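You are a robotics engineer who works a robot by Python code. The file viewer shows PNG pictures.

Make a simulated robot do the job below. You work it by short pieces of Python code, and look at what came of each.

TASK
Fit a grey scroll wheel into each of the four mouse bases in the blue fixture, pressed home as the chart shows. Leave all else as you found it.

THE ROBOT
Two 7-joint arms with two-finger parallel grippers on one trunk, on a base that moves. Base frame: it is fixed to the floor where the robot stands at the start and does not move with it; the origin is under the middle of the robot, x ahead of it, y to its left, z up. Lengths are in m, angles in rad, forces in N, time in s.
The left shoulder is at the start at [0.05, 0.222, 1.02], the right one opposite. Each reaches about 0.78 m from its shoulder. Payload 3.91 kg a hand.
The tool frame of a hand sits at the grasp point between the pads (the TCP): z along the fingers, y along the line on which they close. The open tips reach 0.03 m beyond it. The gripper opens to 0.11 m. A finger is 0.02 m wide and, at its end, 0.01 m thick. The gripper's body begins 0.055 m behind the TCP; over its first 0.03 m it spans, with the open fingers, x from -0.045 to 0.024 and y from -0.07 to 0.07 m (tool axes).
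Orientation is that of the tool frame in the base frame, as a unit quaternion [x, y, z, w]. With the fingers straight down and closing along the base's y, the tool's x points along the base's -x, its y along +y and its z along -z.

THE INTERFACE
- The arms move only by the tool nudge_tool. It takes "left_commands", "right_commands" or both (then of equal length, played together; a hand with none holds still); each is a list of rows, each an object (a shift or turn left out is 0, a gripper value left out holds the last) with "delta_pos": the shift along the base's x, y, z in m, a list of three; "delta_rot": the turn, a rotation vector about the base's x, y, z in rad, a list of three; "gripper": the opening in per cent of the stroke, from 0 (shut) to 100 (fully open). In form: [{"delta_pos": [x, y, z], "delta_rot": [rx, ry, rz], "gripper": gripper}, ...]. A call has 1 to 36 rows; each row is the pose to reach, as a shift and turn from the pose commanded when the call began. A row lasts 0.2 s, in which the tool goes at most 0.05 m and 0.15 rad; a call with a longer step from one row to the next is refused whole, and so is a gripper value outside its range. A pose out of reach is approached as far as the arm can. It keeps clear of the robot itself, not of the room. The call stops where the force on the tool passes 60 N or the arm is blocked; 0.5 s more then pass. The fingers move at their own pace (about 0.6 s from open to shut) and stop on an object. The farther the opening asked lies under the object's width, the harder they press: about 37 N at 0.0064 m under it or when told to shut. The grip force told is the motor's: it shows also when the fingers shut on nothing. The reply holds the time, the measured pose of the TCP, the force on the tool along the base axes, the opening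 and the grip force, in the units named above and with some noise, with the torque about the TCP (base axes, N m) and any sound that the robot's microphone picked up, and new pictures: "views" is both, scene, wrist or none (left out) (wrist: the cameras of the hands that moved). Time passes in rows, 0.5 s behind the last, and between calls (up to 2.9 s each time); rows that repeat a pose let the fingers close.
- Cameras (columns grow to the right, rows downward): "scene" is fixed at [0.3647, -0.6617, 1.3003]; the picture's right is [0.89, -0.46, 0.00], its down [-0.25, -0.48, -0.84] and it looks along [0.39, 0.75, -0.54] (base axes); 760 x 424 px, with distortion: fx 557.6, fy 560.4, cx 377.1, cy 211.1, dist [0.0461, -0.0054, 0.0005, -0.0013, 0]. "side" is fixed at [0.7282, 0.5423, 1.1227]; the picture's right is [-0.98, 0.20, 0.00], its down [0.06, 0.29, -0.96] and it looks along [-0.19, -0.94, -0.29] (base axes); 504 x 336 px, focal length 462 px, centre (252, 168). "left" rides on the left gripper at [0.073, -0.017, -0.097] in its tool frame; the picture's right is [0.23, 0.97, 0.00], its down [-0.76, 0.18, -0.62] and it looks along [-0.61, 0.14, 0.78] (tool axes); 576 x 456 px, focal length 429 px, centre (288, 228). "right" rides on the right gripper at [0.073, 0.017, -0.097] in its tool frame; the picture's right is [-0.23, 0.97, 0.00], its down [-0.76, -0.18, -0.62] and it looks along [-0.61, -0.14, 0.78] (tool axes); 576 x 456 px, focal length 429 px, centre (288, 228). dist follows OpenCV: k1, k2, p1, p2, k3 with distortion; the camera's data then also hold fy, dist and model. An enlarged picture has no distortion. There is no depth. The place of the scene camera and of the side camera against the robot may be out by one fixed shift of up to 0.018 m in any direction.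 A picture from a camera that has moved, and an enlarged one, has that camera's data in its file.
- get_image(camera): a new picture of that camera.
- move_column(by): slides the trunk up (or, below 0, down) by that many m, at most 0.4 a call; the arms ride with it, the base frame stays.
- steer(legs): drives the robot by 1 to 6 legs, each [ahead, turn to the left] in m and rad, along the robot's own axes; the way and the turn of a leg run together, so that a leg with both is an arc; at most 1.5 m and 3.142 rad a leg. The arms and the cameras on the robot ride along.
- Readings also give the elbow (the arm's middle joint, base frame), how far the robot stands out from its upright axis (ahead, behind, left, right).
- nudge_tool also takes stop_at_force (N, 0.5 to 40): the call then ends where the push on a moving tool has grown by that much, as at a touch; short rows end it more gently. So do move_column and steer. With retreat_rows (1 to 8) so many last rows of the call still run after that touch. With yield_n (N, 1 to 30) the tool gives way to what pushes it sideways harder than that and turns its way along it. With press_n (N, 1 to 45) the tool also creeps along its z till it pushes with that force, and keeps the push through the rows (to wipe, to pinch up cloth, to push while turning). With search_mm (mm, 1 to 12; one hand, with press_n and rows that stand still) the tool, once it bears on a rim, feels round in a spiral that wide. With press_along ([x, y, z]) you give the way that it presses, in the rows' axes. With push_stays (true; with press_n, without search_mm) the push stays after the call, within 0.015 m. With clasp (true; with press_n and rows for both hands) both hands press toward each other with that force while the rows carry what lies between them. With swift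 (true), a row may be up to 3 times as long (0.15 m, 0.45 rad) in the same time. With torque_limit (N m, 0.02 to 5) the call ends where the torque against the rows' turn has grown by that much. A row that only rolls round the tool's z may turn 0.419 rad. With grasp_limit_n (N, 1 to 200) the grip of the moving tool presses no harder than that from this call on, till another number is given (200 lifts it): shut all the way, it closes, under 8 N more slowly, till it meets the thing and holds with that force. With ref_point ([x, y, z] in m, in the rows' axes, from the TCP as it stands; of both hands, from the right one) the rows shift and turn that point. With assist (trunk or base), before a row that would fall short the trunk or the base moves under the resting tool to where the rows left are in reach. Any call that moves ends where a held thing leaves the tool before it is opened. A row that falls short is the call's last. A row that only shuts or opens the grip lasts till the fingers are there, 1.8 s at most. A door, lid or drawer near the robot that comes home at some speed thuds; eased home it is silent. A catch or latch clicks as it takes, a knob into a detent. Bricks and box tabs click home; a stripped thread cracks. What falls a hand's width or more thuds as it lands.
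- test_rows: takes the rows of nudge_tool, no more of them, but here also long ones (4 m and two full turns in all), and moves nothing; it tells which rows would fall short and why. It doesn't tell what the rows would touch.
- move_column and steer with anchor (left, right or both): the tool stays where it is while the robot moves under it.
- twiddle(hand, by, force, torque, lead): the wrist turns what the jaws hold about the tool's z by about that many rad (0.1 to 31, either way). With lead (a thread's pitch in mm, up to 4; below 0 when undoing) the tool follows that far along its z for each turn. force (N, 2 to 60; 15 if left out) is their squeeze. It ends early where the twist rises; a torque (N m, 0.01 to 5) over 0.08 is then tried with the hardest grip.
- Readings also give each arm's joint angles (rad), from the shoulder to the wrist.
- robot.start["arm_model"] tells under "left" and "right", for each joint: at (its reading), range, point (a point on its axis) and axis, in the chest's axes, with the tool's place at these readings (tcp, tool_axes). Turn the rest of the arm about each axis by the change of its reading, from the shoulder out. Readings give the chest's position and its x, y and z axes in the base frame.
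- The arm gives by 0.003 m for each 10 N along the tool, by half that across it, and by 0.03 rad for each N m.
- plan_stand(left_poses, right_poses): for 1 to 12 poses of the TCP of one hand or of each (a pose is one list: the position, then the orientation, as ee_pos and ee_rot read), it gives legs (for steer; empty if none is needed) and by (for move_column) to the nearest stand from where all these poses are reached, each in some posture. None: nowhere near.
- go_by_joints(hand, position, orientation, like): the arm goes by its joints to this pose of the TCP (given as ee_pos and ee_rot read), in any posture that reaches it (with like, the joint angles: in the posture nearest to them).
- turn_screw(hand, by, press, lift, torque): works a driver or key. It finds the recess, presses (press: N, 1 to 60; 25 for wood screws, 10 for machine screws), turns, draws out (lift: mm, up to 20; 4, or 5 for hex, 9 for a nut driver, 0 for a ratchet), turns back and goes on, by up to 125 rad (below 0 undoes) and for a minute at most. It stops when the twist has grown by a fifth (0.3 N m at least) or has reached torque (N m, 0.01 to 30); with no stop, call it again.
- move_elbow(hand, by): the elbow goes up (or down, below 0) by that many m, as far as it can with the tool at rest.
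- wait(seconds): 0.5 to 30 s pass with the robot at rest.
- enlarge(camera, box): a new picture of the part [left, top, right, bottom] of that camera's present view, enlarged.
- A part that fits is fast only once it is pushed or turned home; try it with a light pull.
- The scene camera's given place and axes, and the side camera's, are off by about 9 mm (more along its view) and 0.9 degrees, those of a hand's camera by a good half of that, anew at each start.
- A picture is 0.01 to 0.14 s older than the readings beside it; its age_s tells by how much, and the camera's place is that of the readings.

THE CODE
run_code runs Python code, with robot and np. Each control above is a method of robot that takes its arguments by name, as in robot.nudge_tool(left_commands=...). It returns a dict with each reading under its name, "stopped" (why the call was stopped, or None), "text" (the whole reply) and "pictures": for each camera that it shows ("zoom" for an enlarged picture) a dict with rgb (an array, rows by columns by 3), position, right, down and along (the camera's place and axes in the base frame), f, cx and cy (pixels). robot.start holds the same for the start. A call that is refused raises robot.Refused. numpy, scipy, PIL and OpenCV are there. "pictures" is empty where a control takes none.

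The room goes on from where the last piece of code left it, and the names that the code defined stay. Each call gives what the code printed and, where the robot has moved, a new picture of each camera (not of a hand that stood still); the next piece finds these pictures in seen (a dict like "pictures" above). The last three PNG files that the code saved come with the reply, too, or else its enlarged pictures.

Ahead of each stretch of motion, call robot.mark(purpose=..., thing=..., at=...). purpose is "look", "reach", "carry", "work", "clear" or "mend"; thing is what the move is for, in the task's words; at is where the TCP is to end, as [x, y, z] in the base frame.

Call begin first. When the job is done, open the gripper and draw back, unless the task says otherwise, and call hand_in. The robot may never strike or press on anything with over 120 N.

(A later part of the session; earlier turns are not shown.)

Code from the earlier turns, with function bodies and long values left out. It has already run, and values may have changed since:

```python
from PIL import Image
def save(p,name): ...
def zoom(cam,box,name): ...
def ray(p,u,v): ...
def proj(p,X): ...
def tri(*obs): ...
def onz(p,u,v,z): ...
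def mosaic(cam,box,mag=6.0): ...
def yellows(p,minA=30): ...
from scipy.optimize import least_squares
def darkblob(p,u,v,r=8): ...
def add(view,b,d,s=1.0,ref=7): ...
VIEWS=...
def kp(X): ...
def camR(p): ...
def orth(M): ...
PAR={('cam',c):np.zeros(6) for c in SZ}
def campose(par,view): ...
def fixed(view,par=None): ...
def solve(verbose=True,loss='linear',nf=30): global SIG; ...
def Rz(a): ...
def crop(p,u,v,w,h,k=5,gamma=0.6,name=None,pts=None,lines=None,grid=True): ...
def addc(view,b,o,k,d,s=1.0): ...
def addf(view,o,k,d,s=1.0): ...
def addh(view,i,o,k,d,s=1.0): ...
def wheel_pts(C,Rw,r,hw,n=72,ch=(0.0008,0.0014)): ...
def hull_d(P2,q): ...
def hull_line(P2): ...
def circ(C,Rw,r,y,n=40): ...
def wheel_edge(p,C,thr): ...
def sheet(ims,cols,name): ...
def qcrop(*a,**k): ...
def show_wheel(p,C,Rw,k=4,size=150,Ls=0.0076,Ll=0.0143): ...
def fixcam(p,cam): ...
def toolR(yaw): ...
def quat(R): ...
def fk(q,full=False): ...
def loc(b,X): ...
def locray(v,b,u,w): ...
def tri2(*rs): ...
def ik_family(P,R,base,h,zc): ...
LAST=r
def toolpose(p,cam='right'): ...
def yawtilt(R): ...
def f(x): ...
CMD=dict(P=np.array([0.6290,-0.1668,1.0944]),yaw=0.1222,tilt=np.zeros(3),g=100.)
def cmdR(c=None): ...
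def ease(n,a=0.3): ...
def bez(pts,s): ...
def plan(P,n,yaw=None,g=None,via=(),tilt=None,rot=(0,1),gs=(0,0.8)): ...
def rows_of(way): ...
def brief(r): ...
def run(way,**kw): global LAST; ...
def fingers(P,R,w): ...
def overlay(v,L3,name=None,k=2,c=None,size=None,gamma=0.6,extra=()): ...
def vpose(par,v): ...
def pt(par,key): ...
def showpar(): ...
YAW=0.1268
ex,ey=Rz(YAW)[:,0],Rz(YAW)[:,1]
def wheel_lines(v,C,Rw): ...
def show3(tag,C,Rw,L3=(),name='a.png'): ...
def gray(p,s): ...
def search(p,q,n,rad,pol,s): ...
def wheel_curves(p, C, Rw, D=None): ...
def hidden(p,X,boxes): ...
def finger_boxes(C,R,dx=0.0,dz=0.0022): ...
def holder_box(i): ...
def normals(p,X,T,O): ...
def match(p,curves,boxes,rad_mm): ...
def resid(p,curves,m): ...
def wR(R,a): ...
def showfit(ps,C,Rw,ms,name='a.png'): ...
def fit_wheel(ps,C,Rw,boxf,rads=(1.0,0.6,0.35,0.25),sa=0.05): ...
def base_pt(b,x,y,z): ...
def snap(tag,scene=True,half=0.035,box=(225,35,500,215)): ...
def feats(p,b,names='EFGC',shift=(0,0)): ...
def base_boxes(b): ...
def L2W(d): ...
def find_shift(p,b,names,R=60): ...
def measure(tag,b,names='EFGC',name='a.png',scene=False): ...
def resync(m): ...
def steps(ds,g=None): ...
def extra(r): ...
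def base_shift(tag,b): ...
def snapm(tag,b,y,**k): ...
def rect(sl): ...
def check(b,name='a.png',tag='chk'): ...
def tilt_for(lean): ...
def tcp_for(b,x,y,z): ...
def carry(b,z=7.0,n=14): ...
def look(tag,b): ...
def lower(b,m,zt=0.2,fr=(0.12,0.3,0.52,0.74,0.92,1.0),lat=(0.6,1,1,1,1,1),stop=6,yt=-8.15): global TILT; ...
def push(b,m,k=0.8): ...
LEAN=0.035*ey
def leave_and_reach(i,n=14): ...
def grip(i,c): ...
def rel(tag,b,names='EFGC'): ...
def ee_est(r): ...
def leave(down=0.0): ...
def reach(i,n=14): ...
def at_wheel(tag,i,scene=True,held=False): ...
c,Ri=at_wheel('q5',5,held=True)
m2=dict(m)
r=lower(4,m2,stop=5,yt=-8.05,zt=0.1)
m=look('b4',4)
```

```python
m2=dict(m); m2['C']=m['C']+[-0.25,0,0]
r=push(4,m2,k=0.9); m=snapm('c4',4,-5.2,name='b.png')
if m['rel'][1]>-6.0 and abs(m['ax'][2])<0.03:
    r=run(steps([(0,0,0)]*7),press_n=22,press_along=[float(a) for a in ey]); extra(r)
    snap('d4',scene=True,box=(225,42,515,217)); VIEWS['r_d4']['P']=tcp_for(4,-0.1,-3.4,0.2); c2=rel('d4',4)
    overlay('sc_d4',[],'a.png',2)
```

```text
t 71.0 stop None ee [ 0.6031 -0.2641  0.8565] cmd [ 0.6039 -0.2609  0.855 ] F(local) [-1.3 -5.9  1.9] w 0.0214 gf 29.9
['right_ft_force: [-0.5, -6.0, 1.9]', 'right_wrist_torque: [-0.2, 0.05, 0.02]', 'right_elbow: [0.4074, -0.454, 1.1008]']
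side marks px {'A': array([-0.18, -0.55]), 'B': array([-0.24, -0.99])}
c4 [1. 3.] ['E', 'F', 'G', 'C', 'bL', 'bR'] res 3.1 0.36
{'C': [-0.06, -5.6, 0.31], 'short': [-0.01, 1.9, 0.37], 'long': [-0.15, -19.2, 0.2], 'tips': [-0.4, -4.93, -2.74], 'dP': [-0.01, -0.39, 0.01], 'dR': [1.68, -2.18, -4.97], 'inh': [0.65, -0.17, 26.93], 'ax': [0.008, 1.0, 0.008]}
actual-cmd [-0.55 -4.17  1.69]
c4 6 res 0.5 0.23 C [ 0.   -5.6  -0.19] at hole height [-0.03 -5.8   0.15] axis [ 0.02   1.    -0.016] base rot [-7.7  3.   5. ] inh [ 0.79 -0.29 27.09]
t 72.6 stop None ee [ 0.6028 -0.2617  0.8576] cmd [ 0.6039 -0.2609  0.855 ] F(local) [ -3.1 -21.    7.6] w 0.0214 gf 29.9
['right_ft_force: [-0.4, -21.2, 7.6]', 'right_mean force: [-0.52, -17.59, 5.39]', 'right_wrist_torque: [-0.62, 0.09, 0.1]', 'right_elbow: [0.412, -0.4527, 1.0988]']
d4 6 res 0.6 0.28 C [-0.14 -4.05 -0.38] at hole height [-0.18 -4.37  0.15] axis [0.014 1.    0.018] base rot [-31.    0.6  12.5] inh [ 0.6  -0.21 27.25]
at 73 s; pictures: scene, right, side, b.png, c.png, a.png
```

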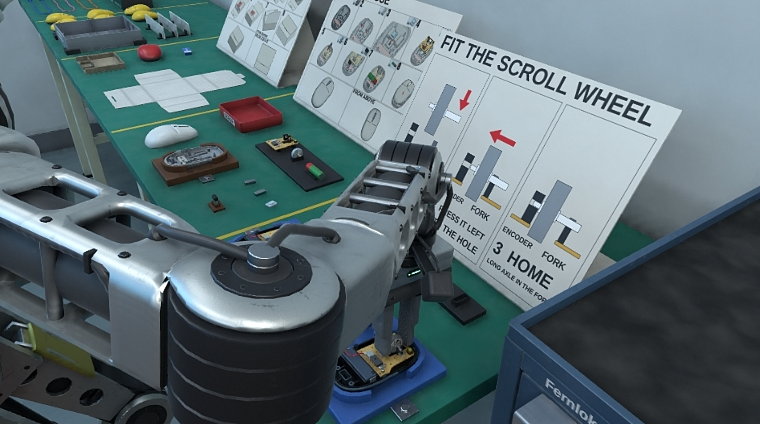

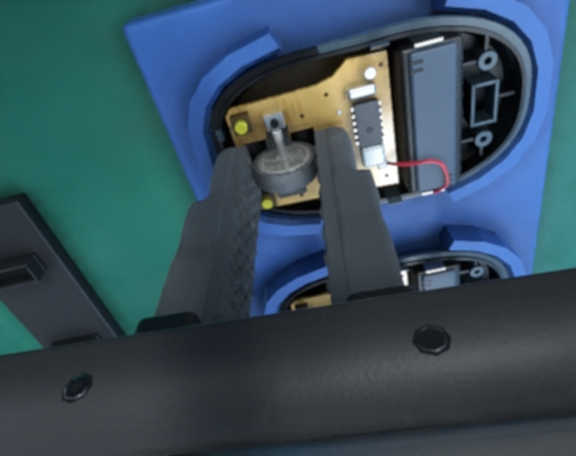

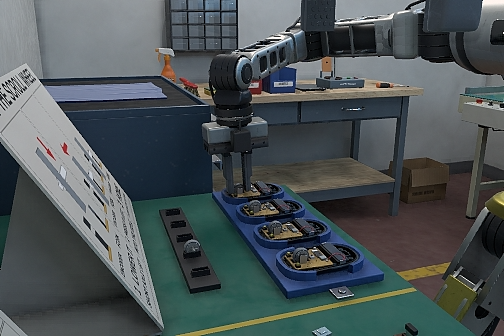

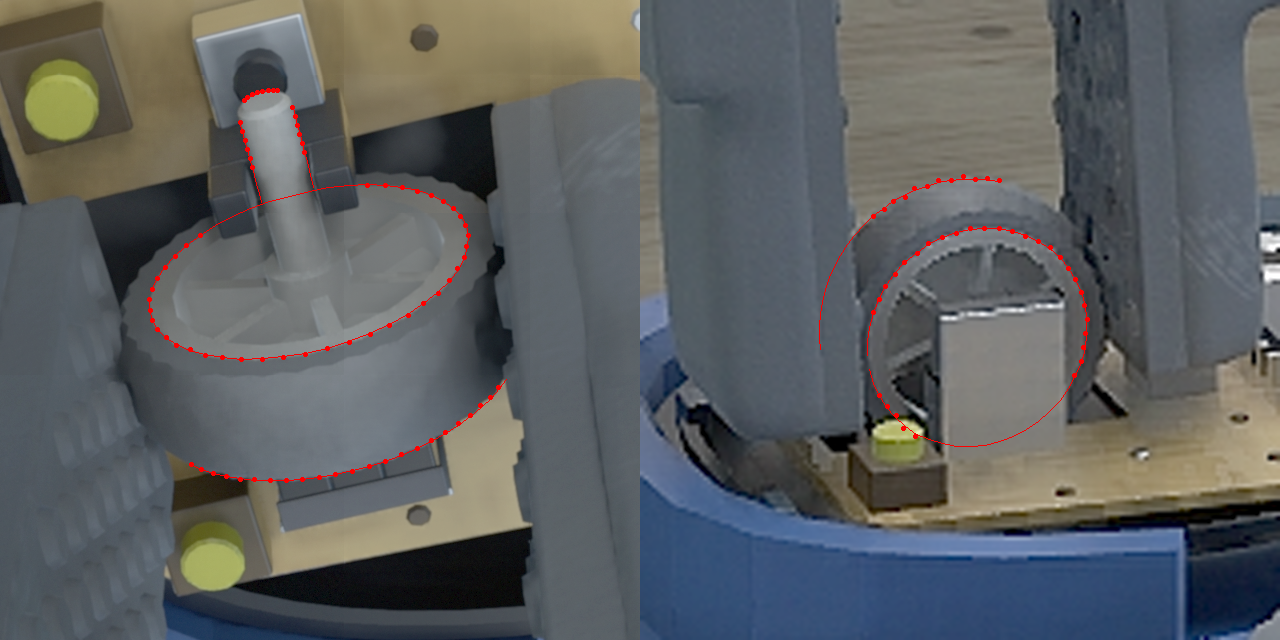

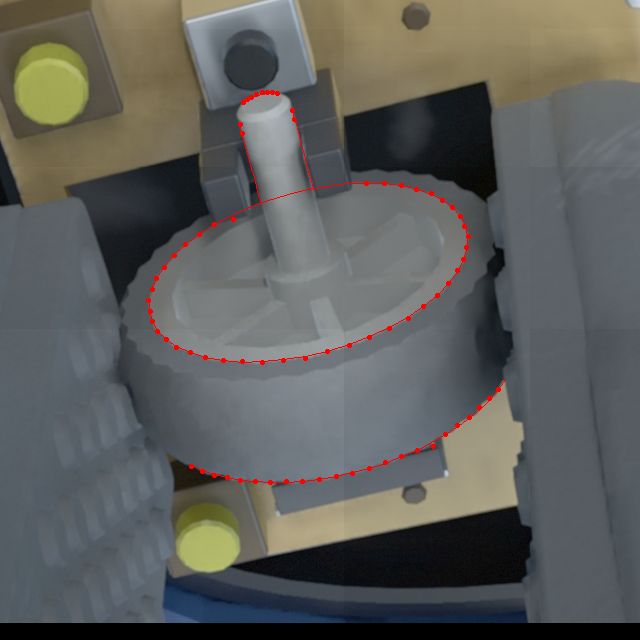

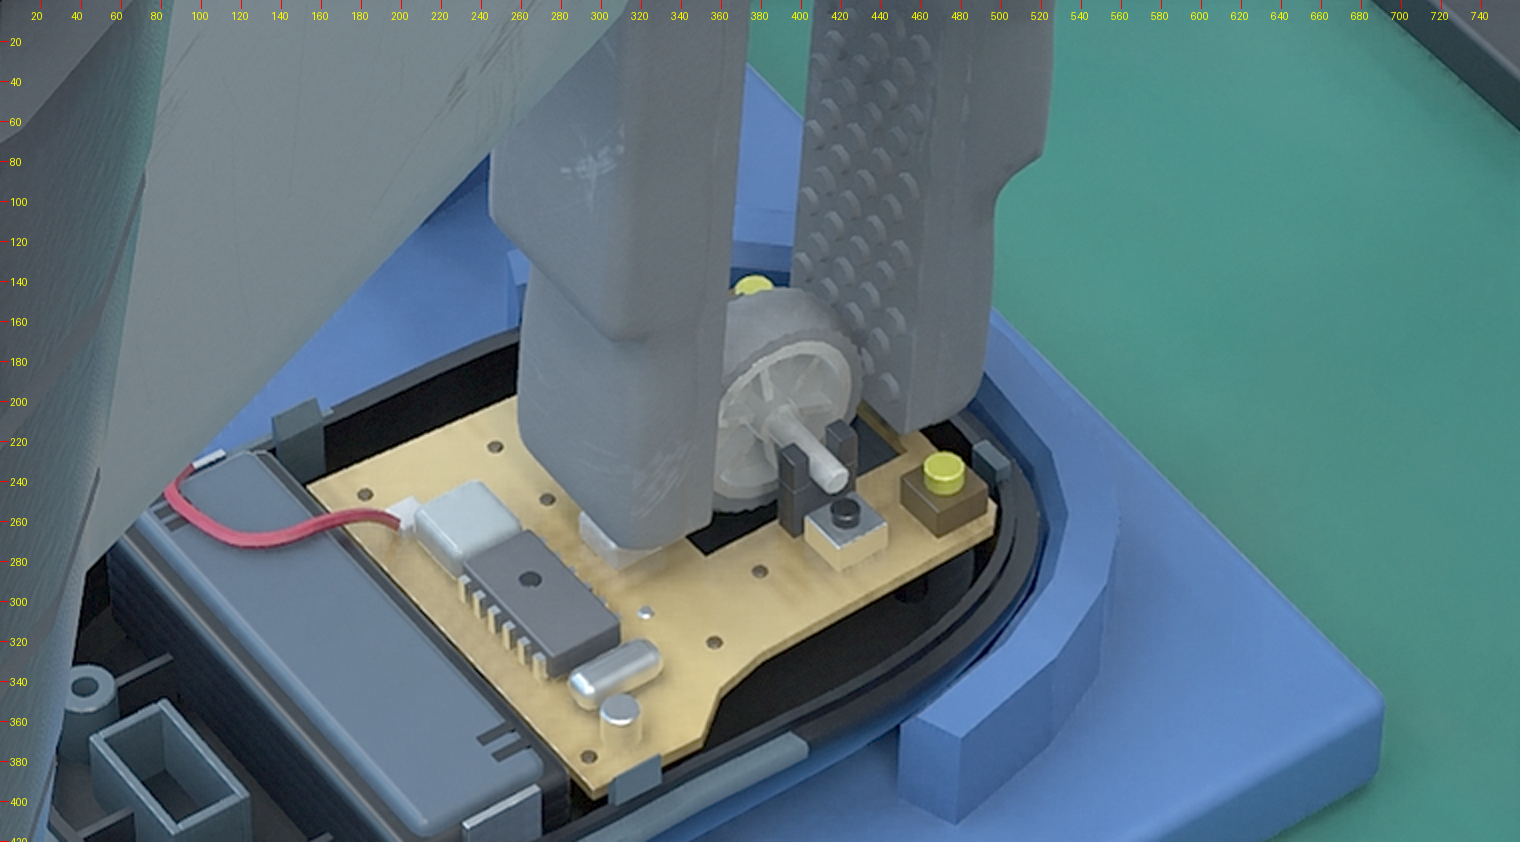

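```python
r=run(steps([(0,0,0)]*5),press_n=2.0,press_along=[float(-a) for a in ey]); extra(r)
snap('e4',scene=True,box=(225,42,515,217)); VIEWS['r_e4']['P']=tcp_for(4,-0.1,-4.4,0.2); base_shift('e4',4); c2=rel('e4',4)
print(ee_est(r)-CMD['P'])
```

```text
t 74.1 stop None ee [ 0.6032 -0.264   0.857 ] cmd [ 0.6039 -0.2609  0.855 ] F(local) [-3.7  5.4  3.9] w 0.0214 gf 29.0
['right_ft_force: [-4.4, 4.9, 3.9]', 'right_mean force: [-2.7, -0.27, 2.56]', 'right_wrist_torque: [0.18, 0.08, -0.02]', 'right_elbow: [0.4033, -0.4554, 1.0958]']
side marks px {'A': array([1.46, 2.21]), 'B': array([-1.45,  4.43])}
e4 6 res 0.5 0.24 C [-0.04 -4.14 -0.09] at hole height [-0.06 -4.28  0.15] axis [ 0.     1.    -0.025] base rot [ 7.7 23.6 -3.2] inh [ 0.62 -0.21 27.26]
[-0.0005 -0.0028  0.0018]
at 74 s; pictures: scene, side, c.png
```

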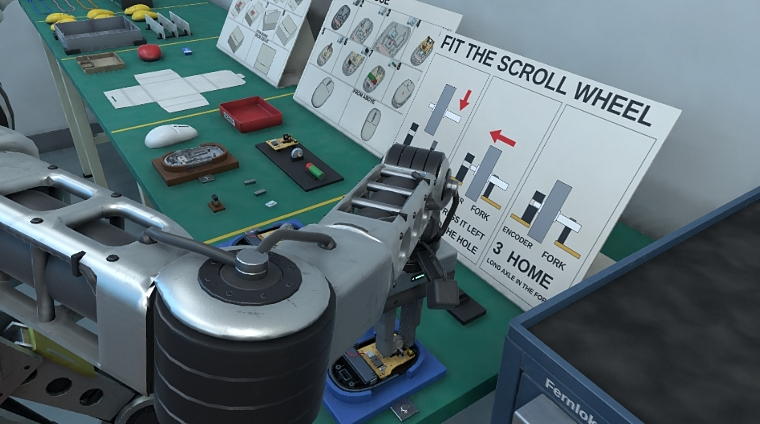

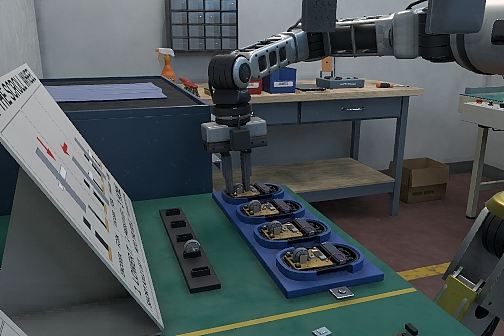

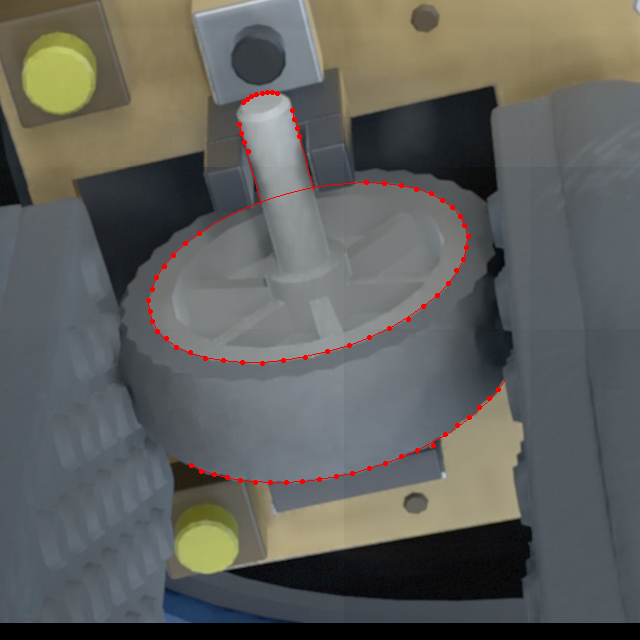

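```python
CMD['P']=CMD['P']+L2W([0,-4,0.8])
P=CMD['P']+L2W([-0.5,1.4,1.0]); T=np.array([0.585,-0.17,1.07])
robot.mark(purpose='clear',thing='grey scroll wheel',at=[float(a) for a in T])
mk=lambda P,g:dict(P=P,yaw=CMD['yaw'],tilt=CMD['tilt'],g=g)
keep=dict(CMD); CMD.update(P=P,g=27.)
rest=plan(T,14,g=100,tilt=np.zeros(3),via=[P+[0,0,0.05],P+[0,0,0.12]],rot=(0.15,0.9),gs=(0.15,0.8)); CMD.update(keep)
r=run([mk(P,None),mk(P,27.)]+rest); extra(r)
```

```text
t 77.8 stop None ee [ 0.5857 -0.1729  1.0691] cmd [ 0.585 -0.17   1.07 ] F(local) [-0.2 -0.2 -1.1] w 0.1099 gf 0.1
['right_ft_force: [-0.2, -0.2, -1.1]', 'right_wrist_torque: [-0.01, 0.0, 0.0]', 'right_elbow: [0.4513, -0.4158, 1.1728]']
at 78 s; pictures: scene, right, side
```

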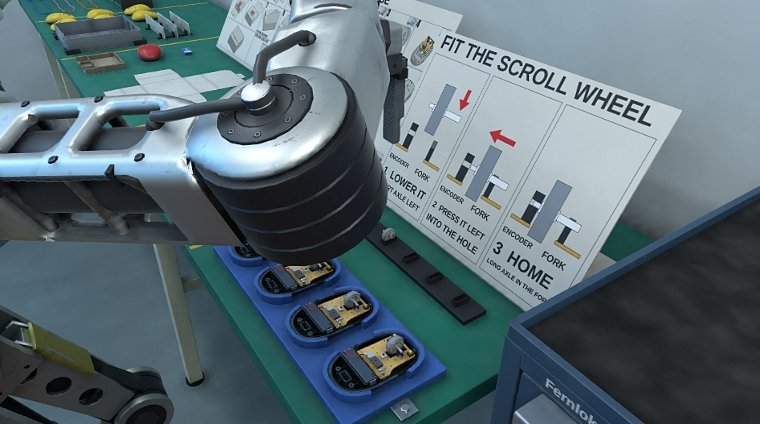

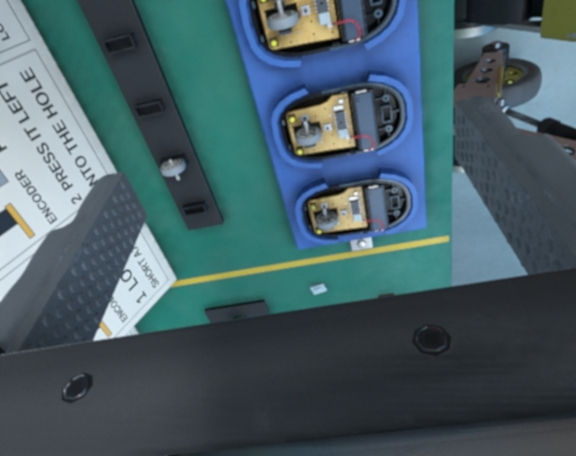

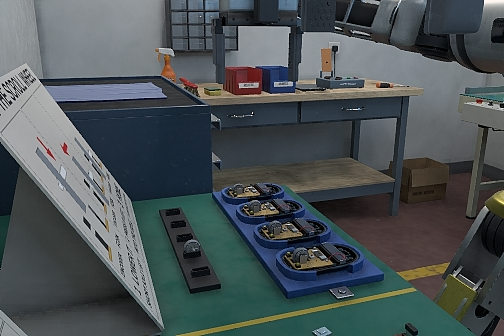

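```python
check(3,'t3.png'); check(4,'t4.png')
VIEWS['r_end']=dict(cam='right',p=mosaic('right',[265,75,425,250]),P=ee_est(LAST),R=cmdR())
VIEWS['si_end']=dict(cam='side',p=mosaic('side',[150,175,390,305]))
par=dict(PAR); par[('view','r_end')]=np.zeros(6); p=fixed('r_end',par); Xs=[];U=[]
for b in (1,2):
    F=feats(p,b,'BDEFG',find_shift(p,b,'BDEFG',30))
    for k,u in F.items(): Xs.append(pt(PAR,(b,k))); U.append(u)
def f(x):
    par[('view','r_end')]=x*1e-3; return np.r_[(proj(fixed('r_end',par),np.array(Xs))-np.array(U)).ravel(),x/5]
s=least_squares(f,np.zeros(6),loss='soft_l1'); print(len(U),np.abs(f(s.x)[:-6]).max()); p=fixed('r_end',par)
for b in (1,2):
    C,Rw,ms,med,a=fit_wheel([p,fixed('si_end')],base_pt(b,-0.1,-4.5,0.1),Rz(YAW),lambda C:base_boxes(b),rads=(0.6,0.4,0.3))
    print('base',b,'wheel',(loc(b,C)*1000).round(2),(Rz(YAW).T@Rw[:,1]).round(3),med)
for b in (1,2,3,4): base_shift('end',b)
sheet([Image.open('t3.png'),Image.open('t4.png')],1,'a.png'); overlay(p,[],'b.png',1,gamma=0.8); overlay('si_end',[],'c.png',1,gamma=0.8);
```

```text
base 3 shift [ 0.03 -0.02  0.09] yaw mrad -0.3 n 9 res 0.1
  wheel [-0.09 -4.27  0.3 ] axis [ 0.008  1.    -0.017] 0.43
base 4 shift [-0.14 -0.35  0.14] yaw mrad -1.4 n 9 res 0.11
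  wheel [-0.02 -4.26  0.24] axis [ 0.002  1.    -0.022] 0.45
7 4.224901078617563
base 1 wheel [ 0.21 -4.04  0.17] [-0.029  0.999  0.026] 0.49
base 2 wheel [-0.02 -4.27  0.37] [ 0.001  1.    -0.027] 0.48
side marks px {'A': array([-0.2 , -0.34]), 'B': array([-0.15, -0.28])}
side marks px {'A': array([-0.04, -0.19]), 'B': array([0.04, 0.02])}
side marks px {'A': array([-0.18, -0.61]), 'B': array([-0.29, -0.36])}
side marks px {'A': array([-0.29, -0.96]), 'B': array([-0.18, -0.96])}
at 78 s; pictures: a.png, b.png, c.png
```

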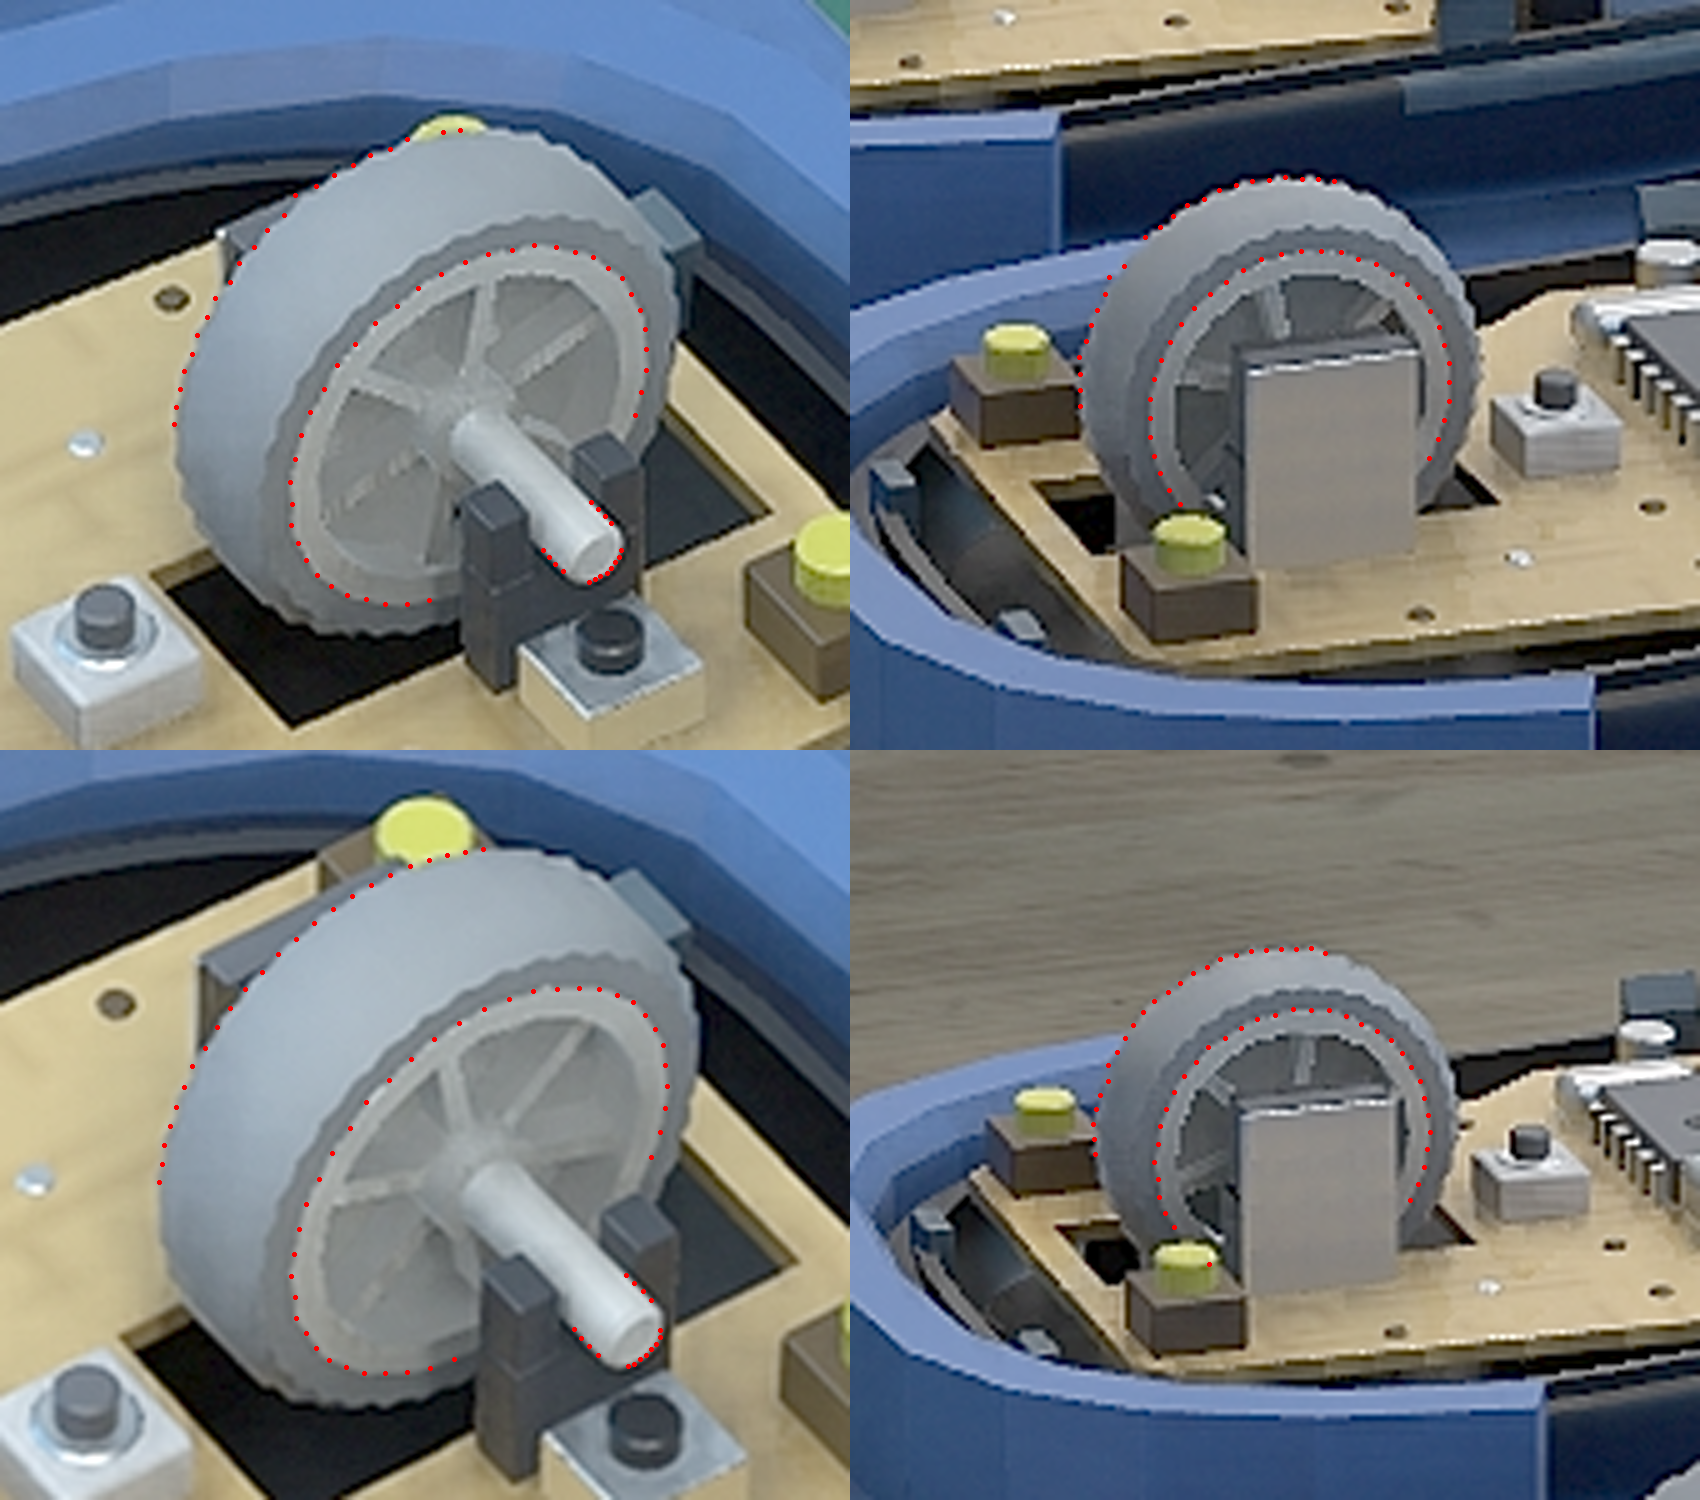

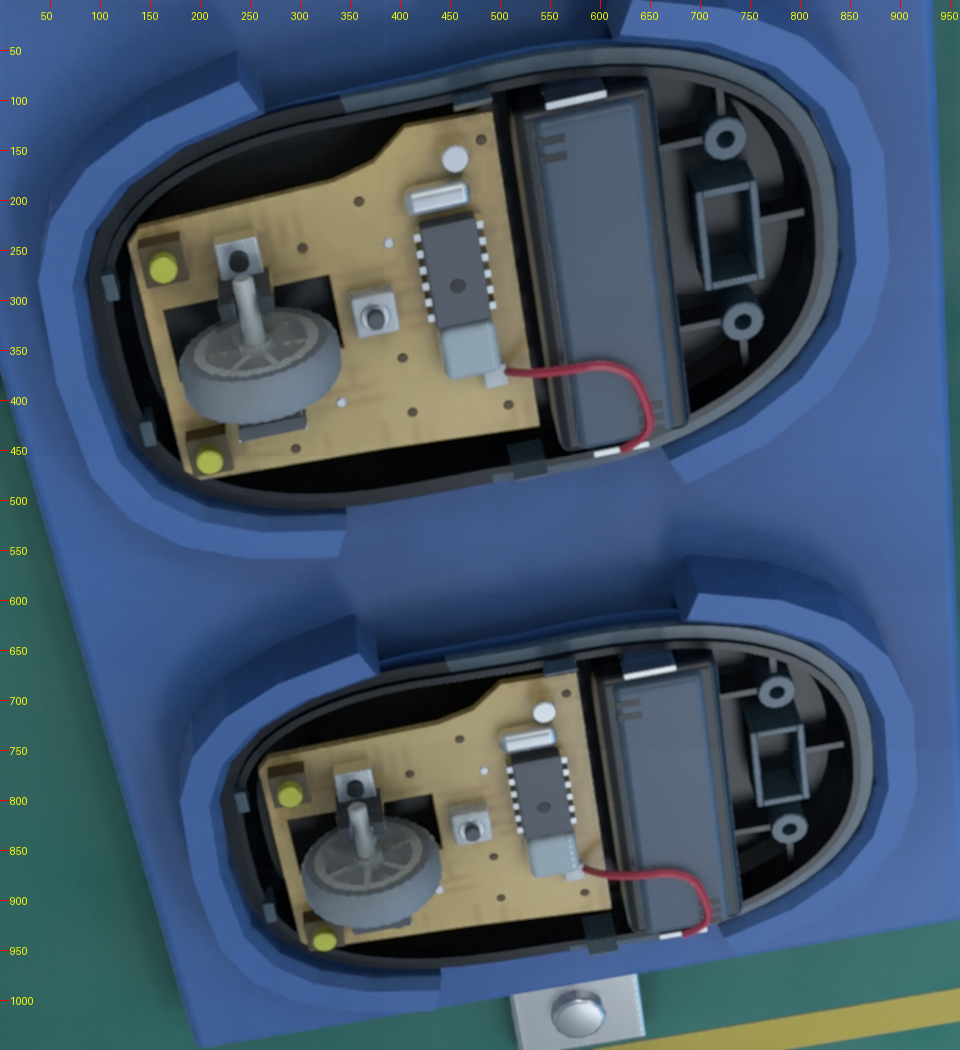

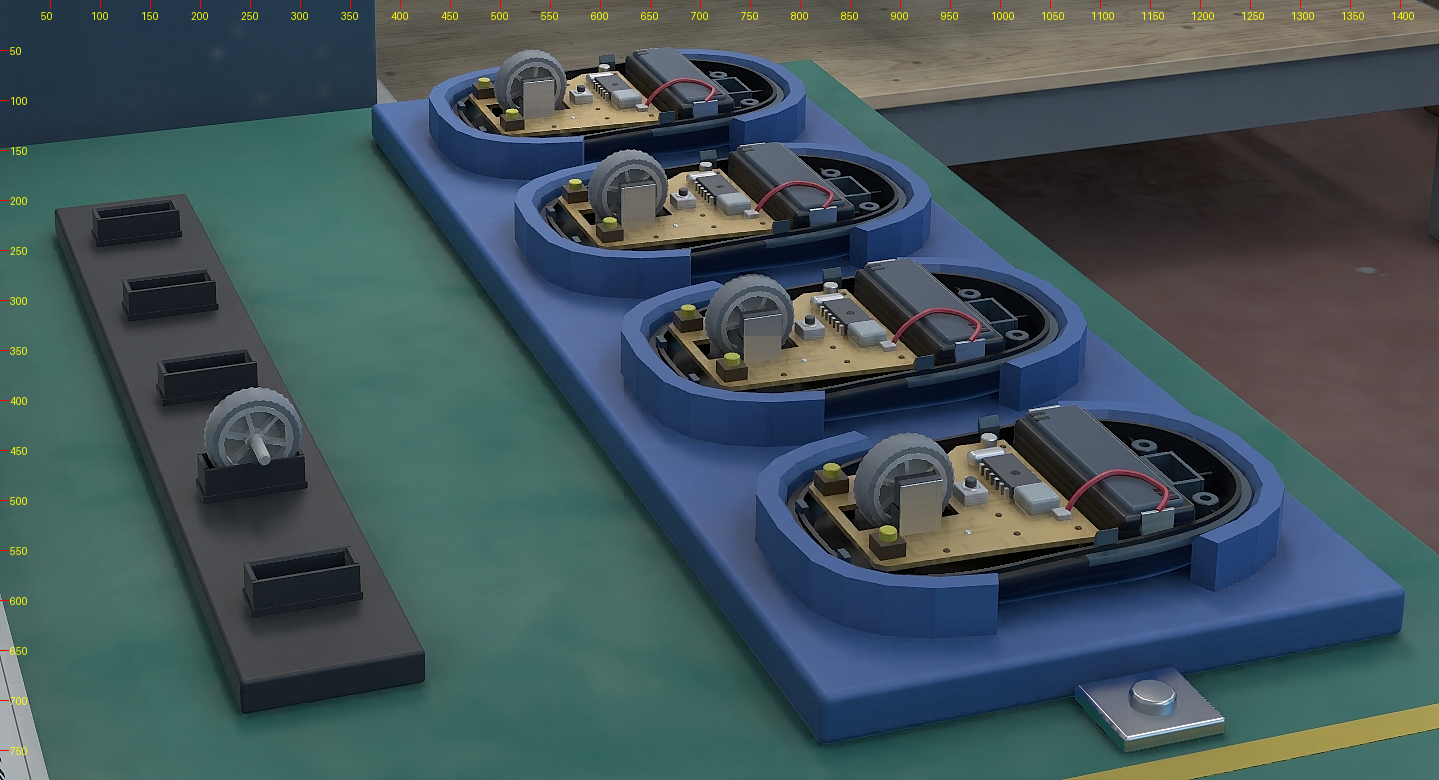

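Request:
hand_in()

```text
Handed in.
```

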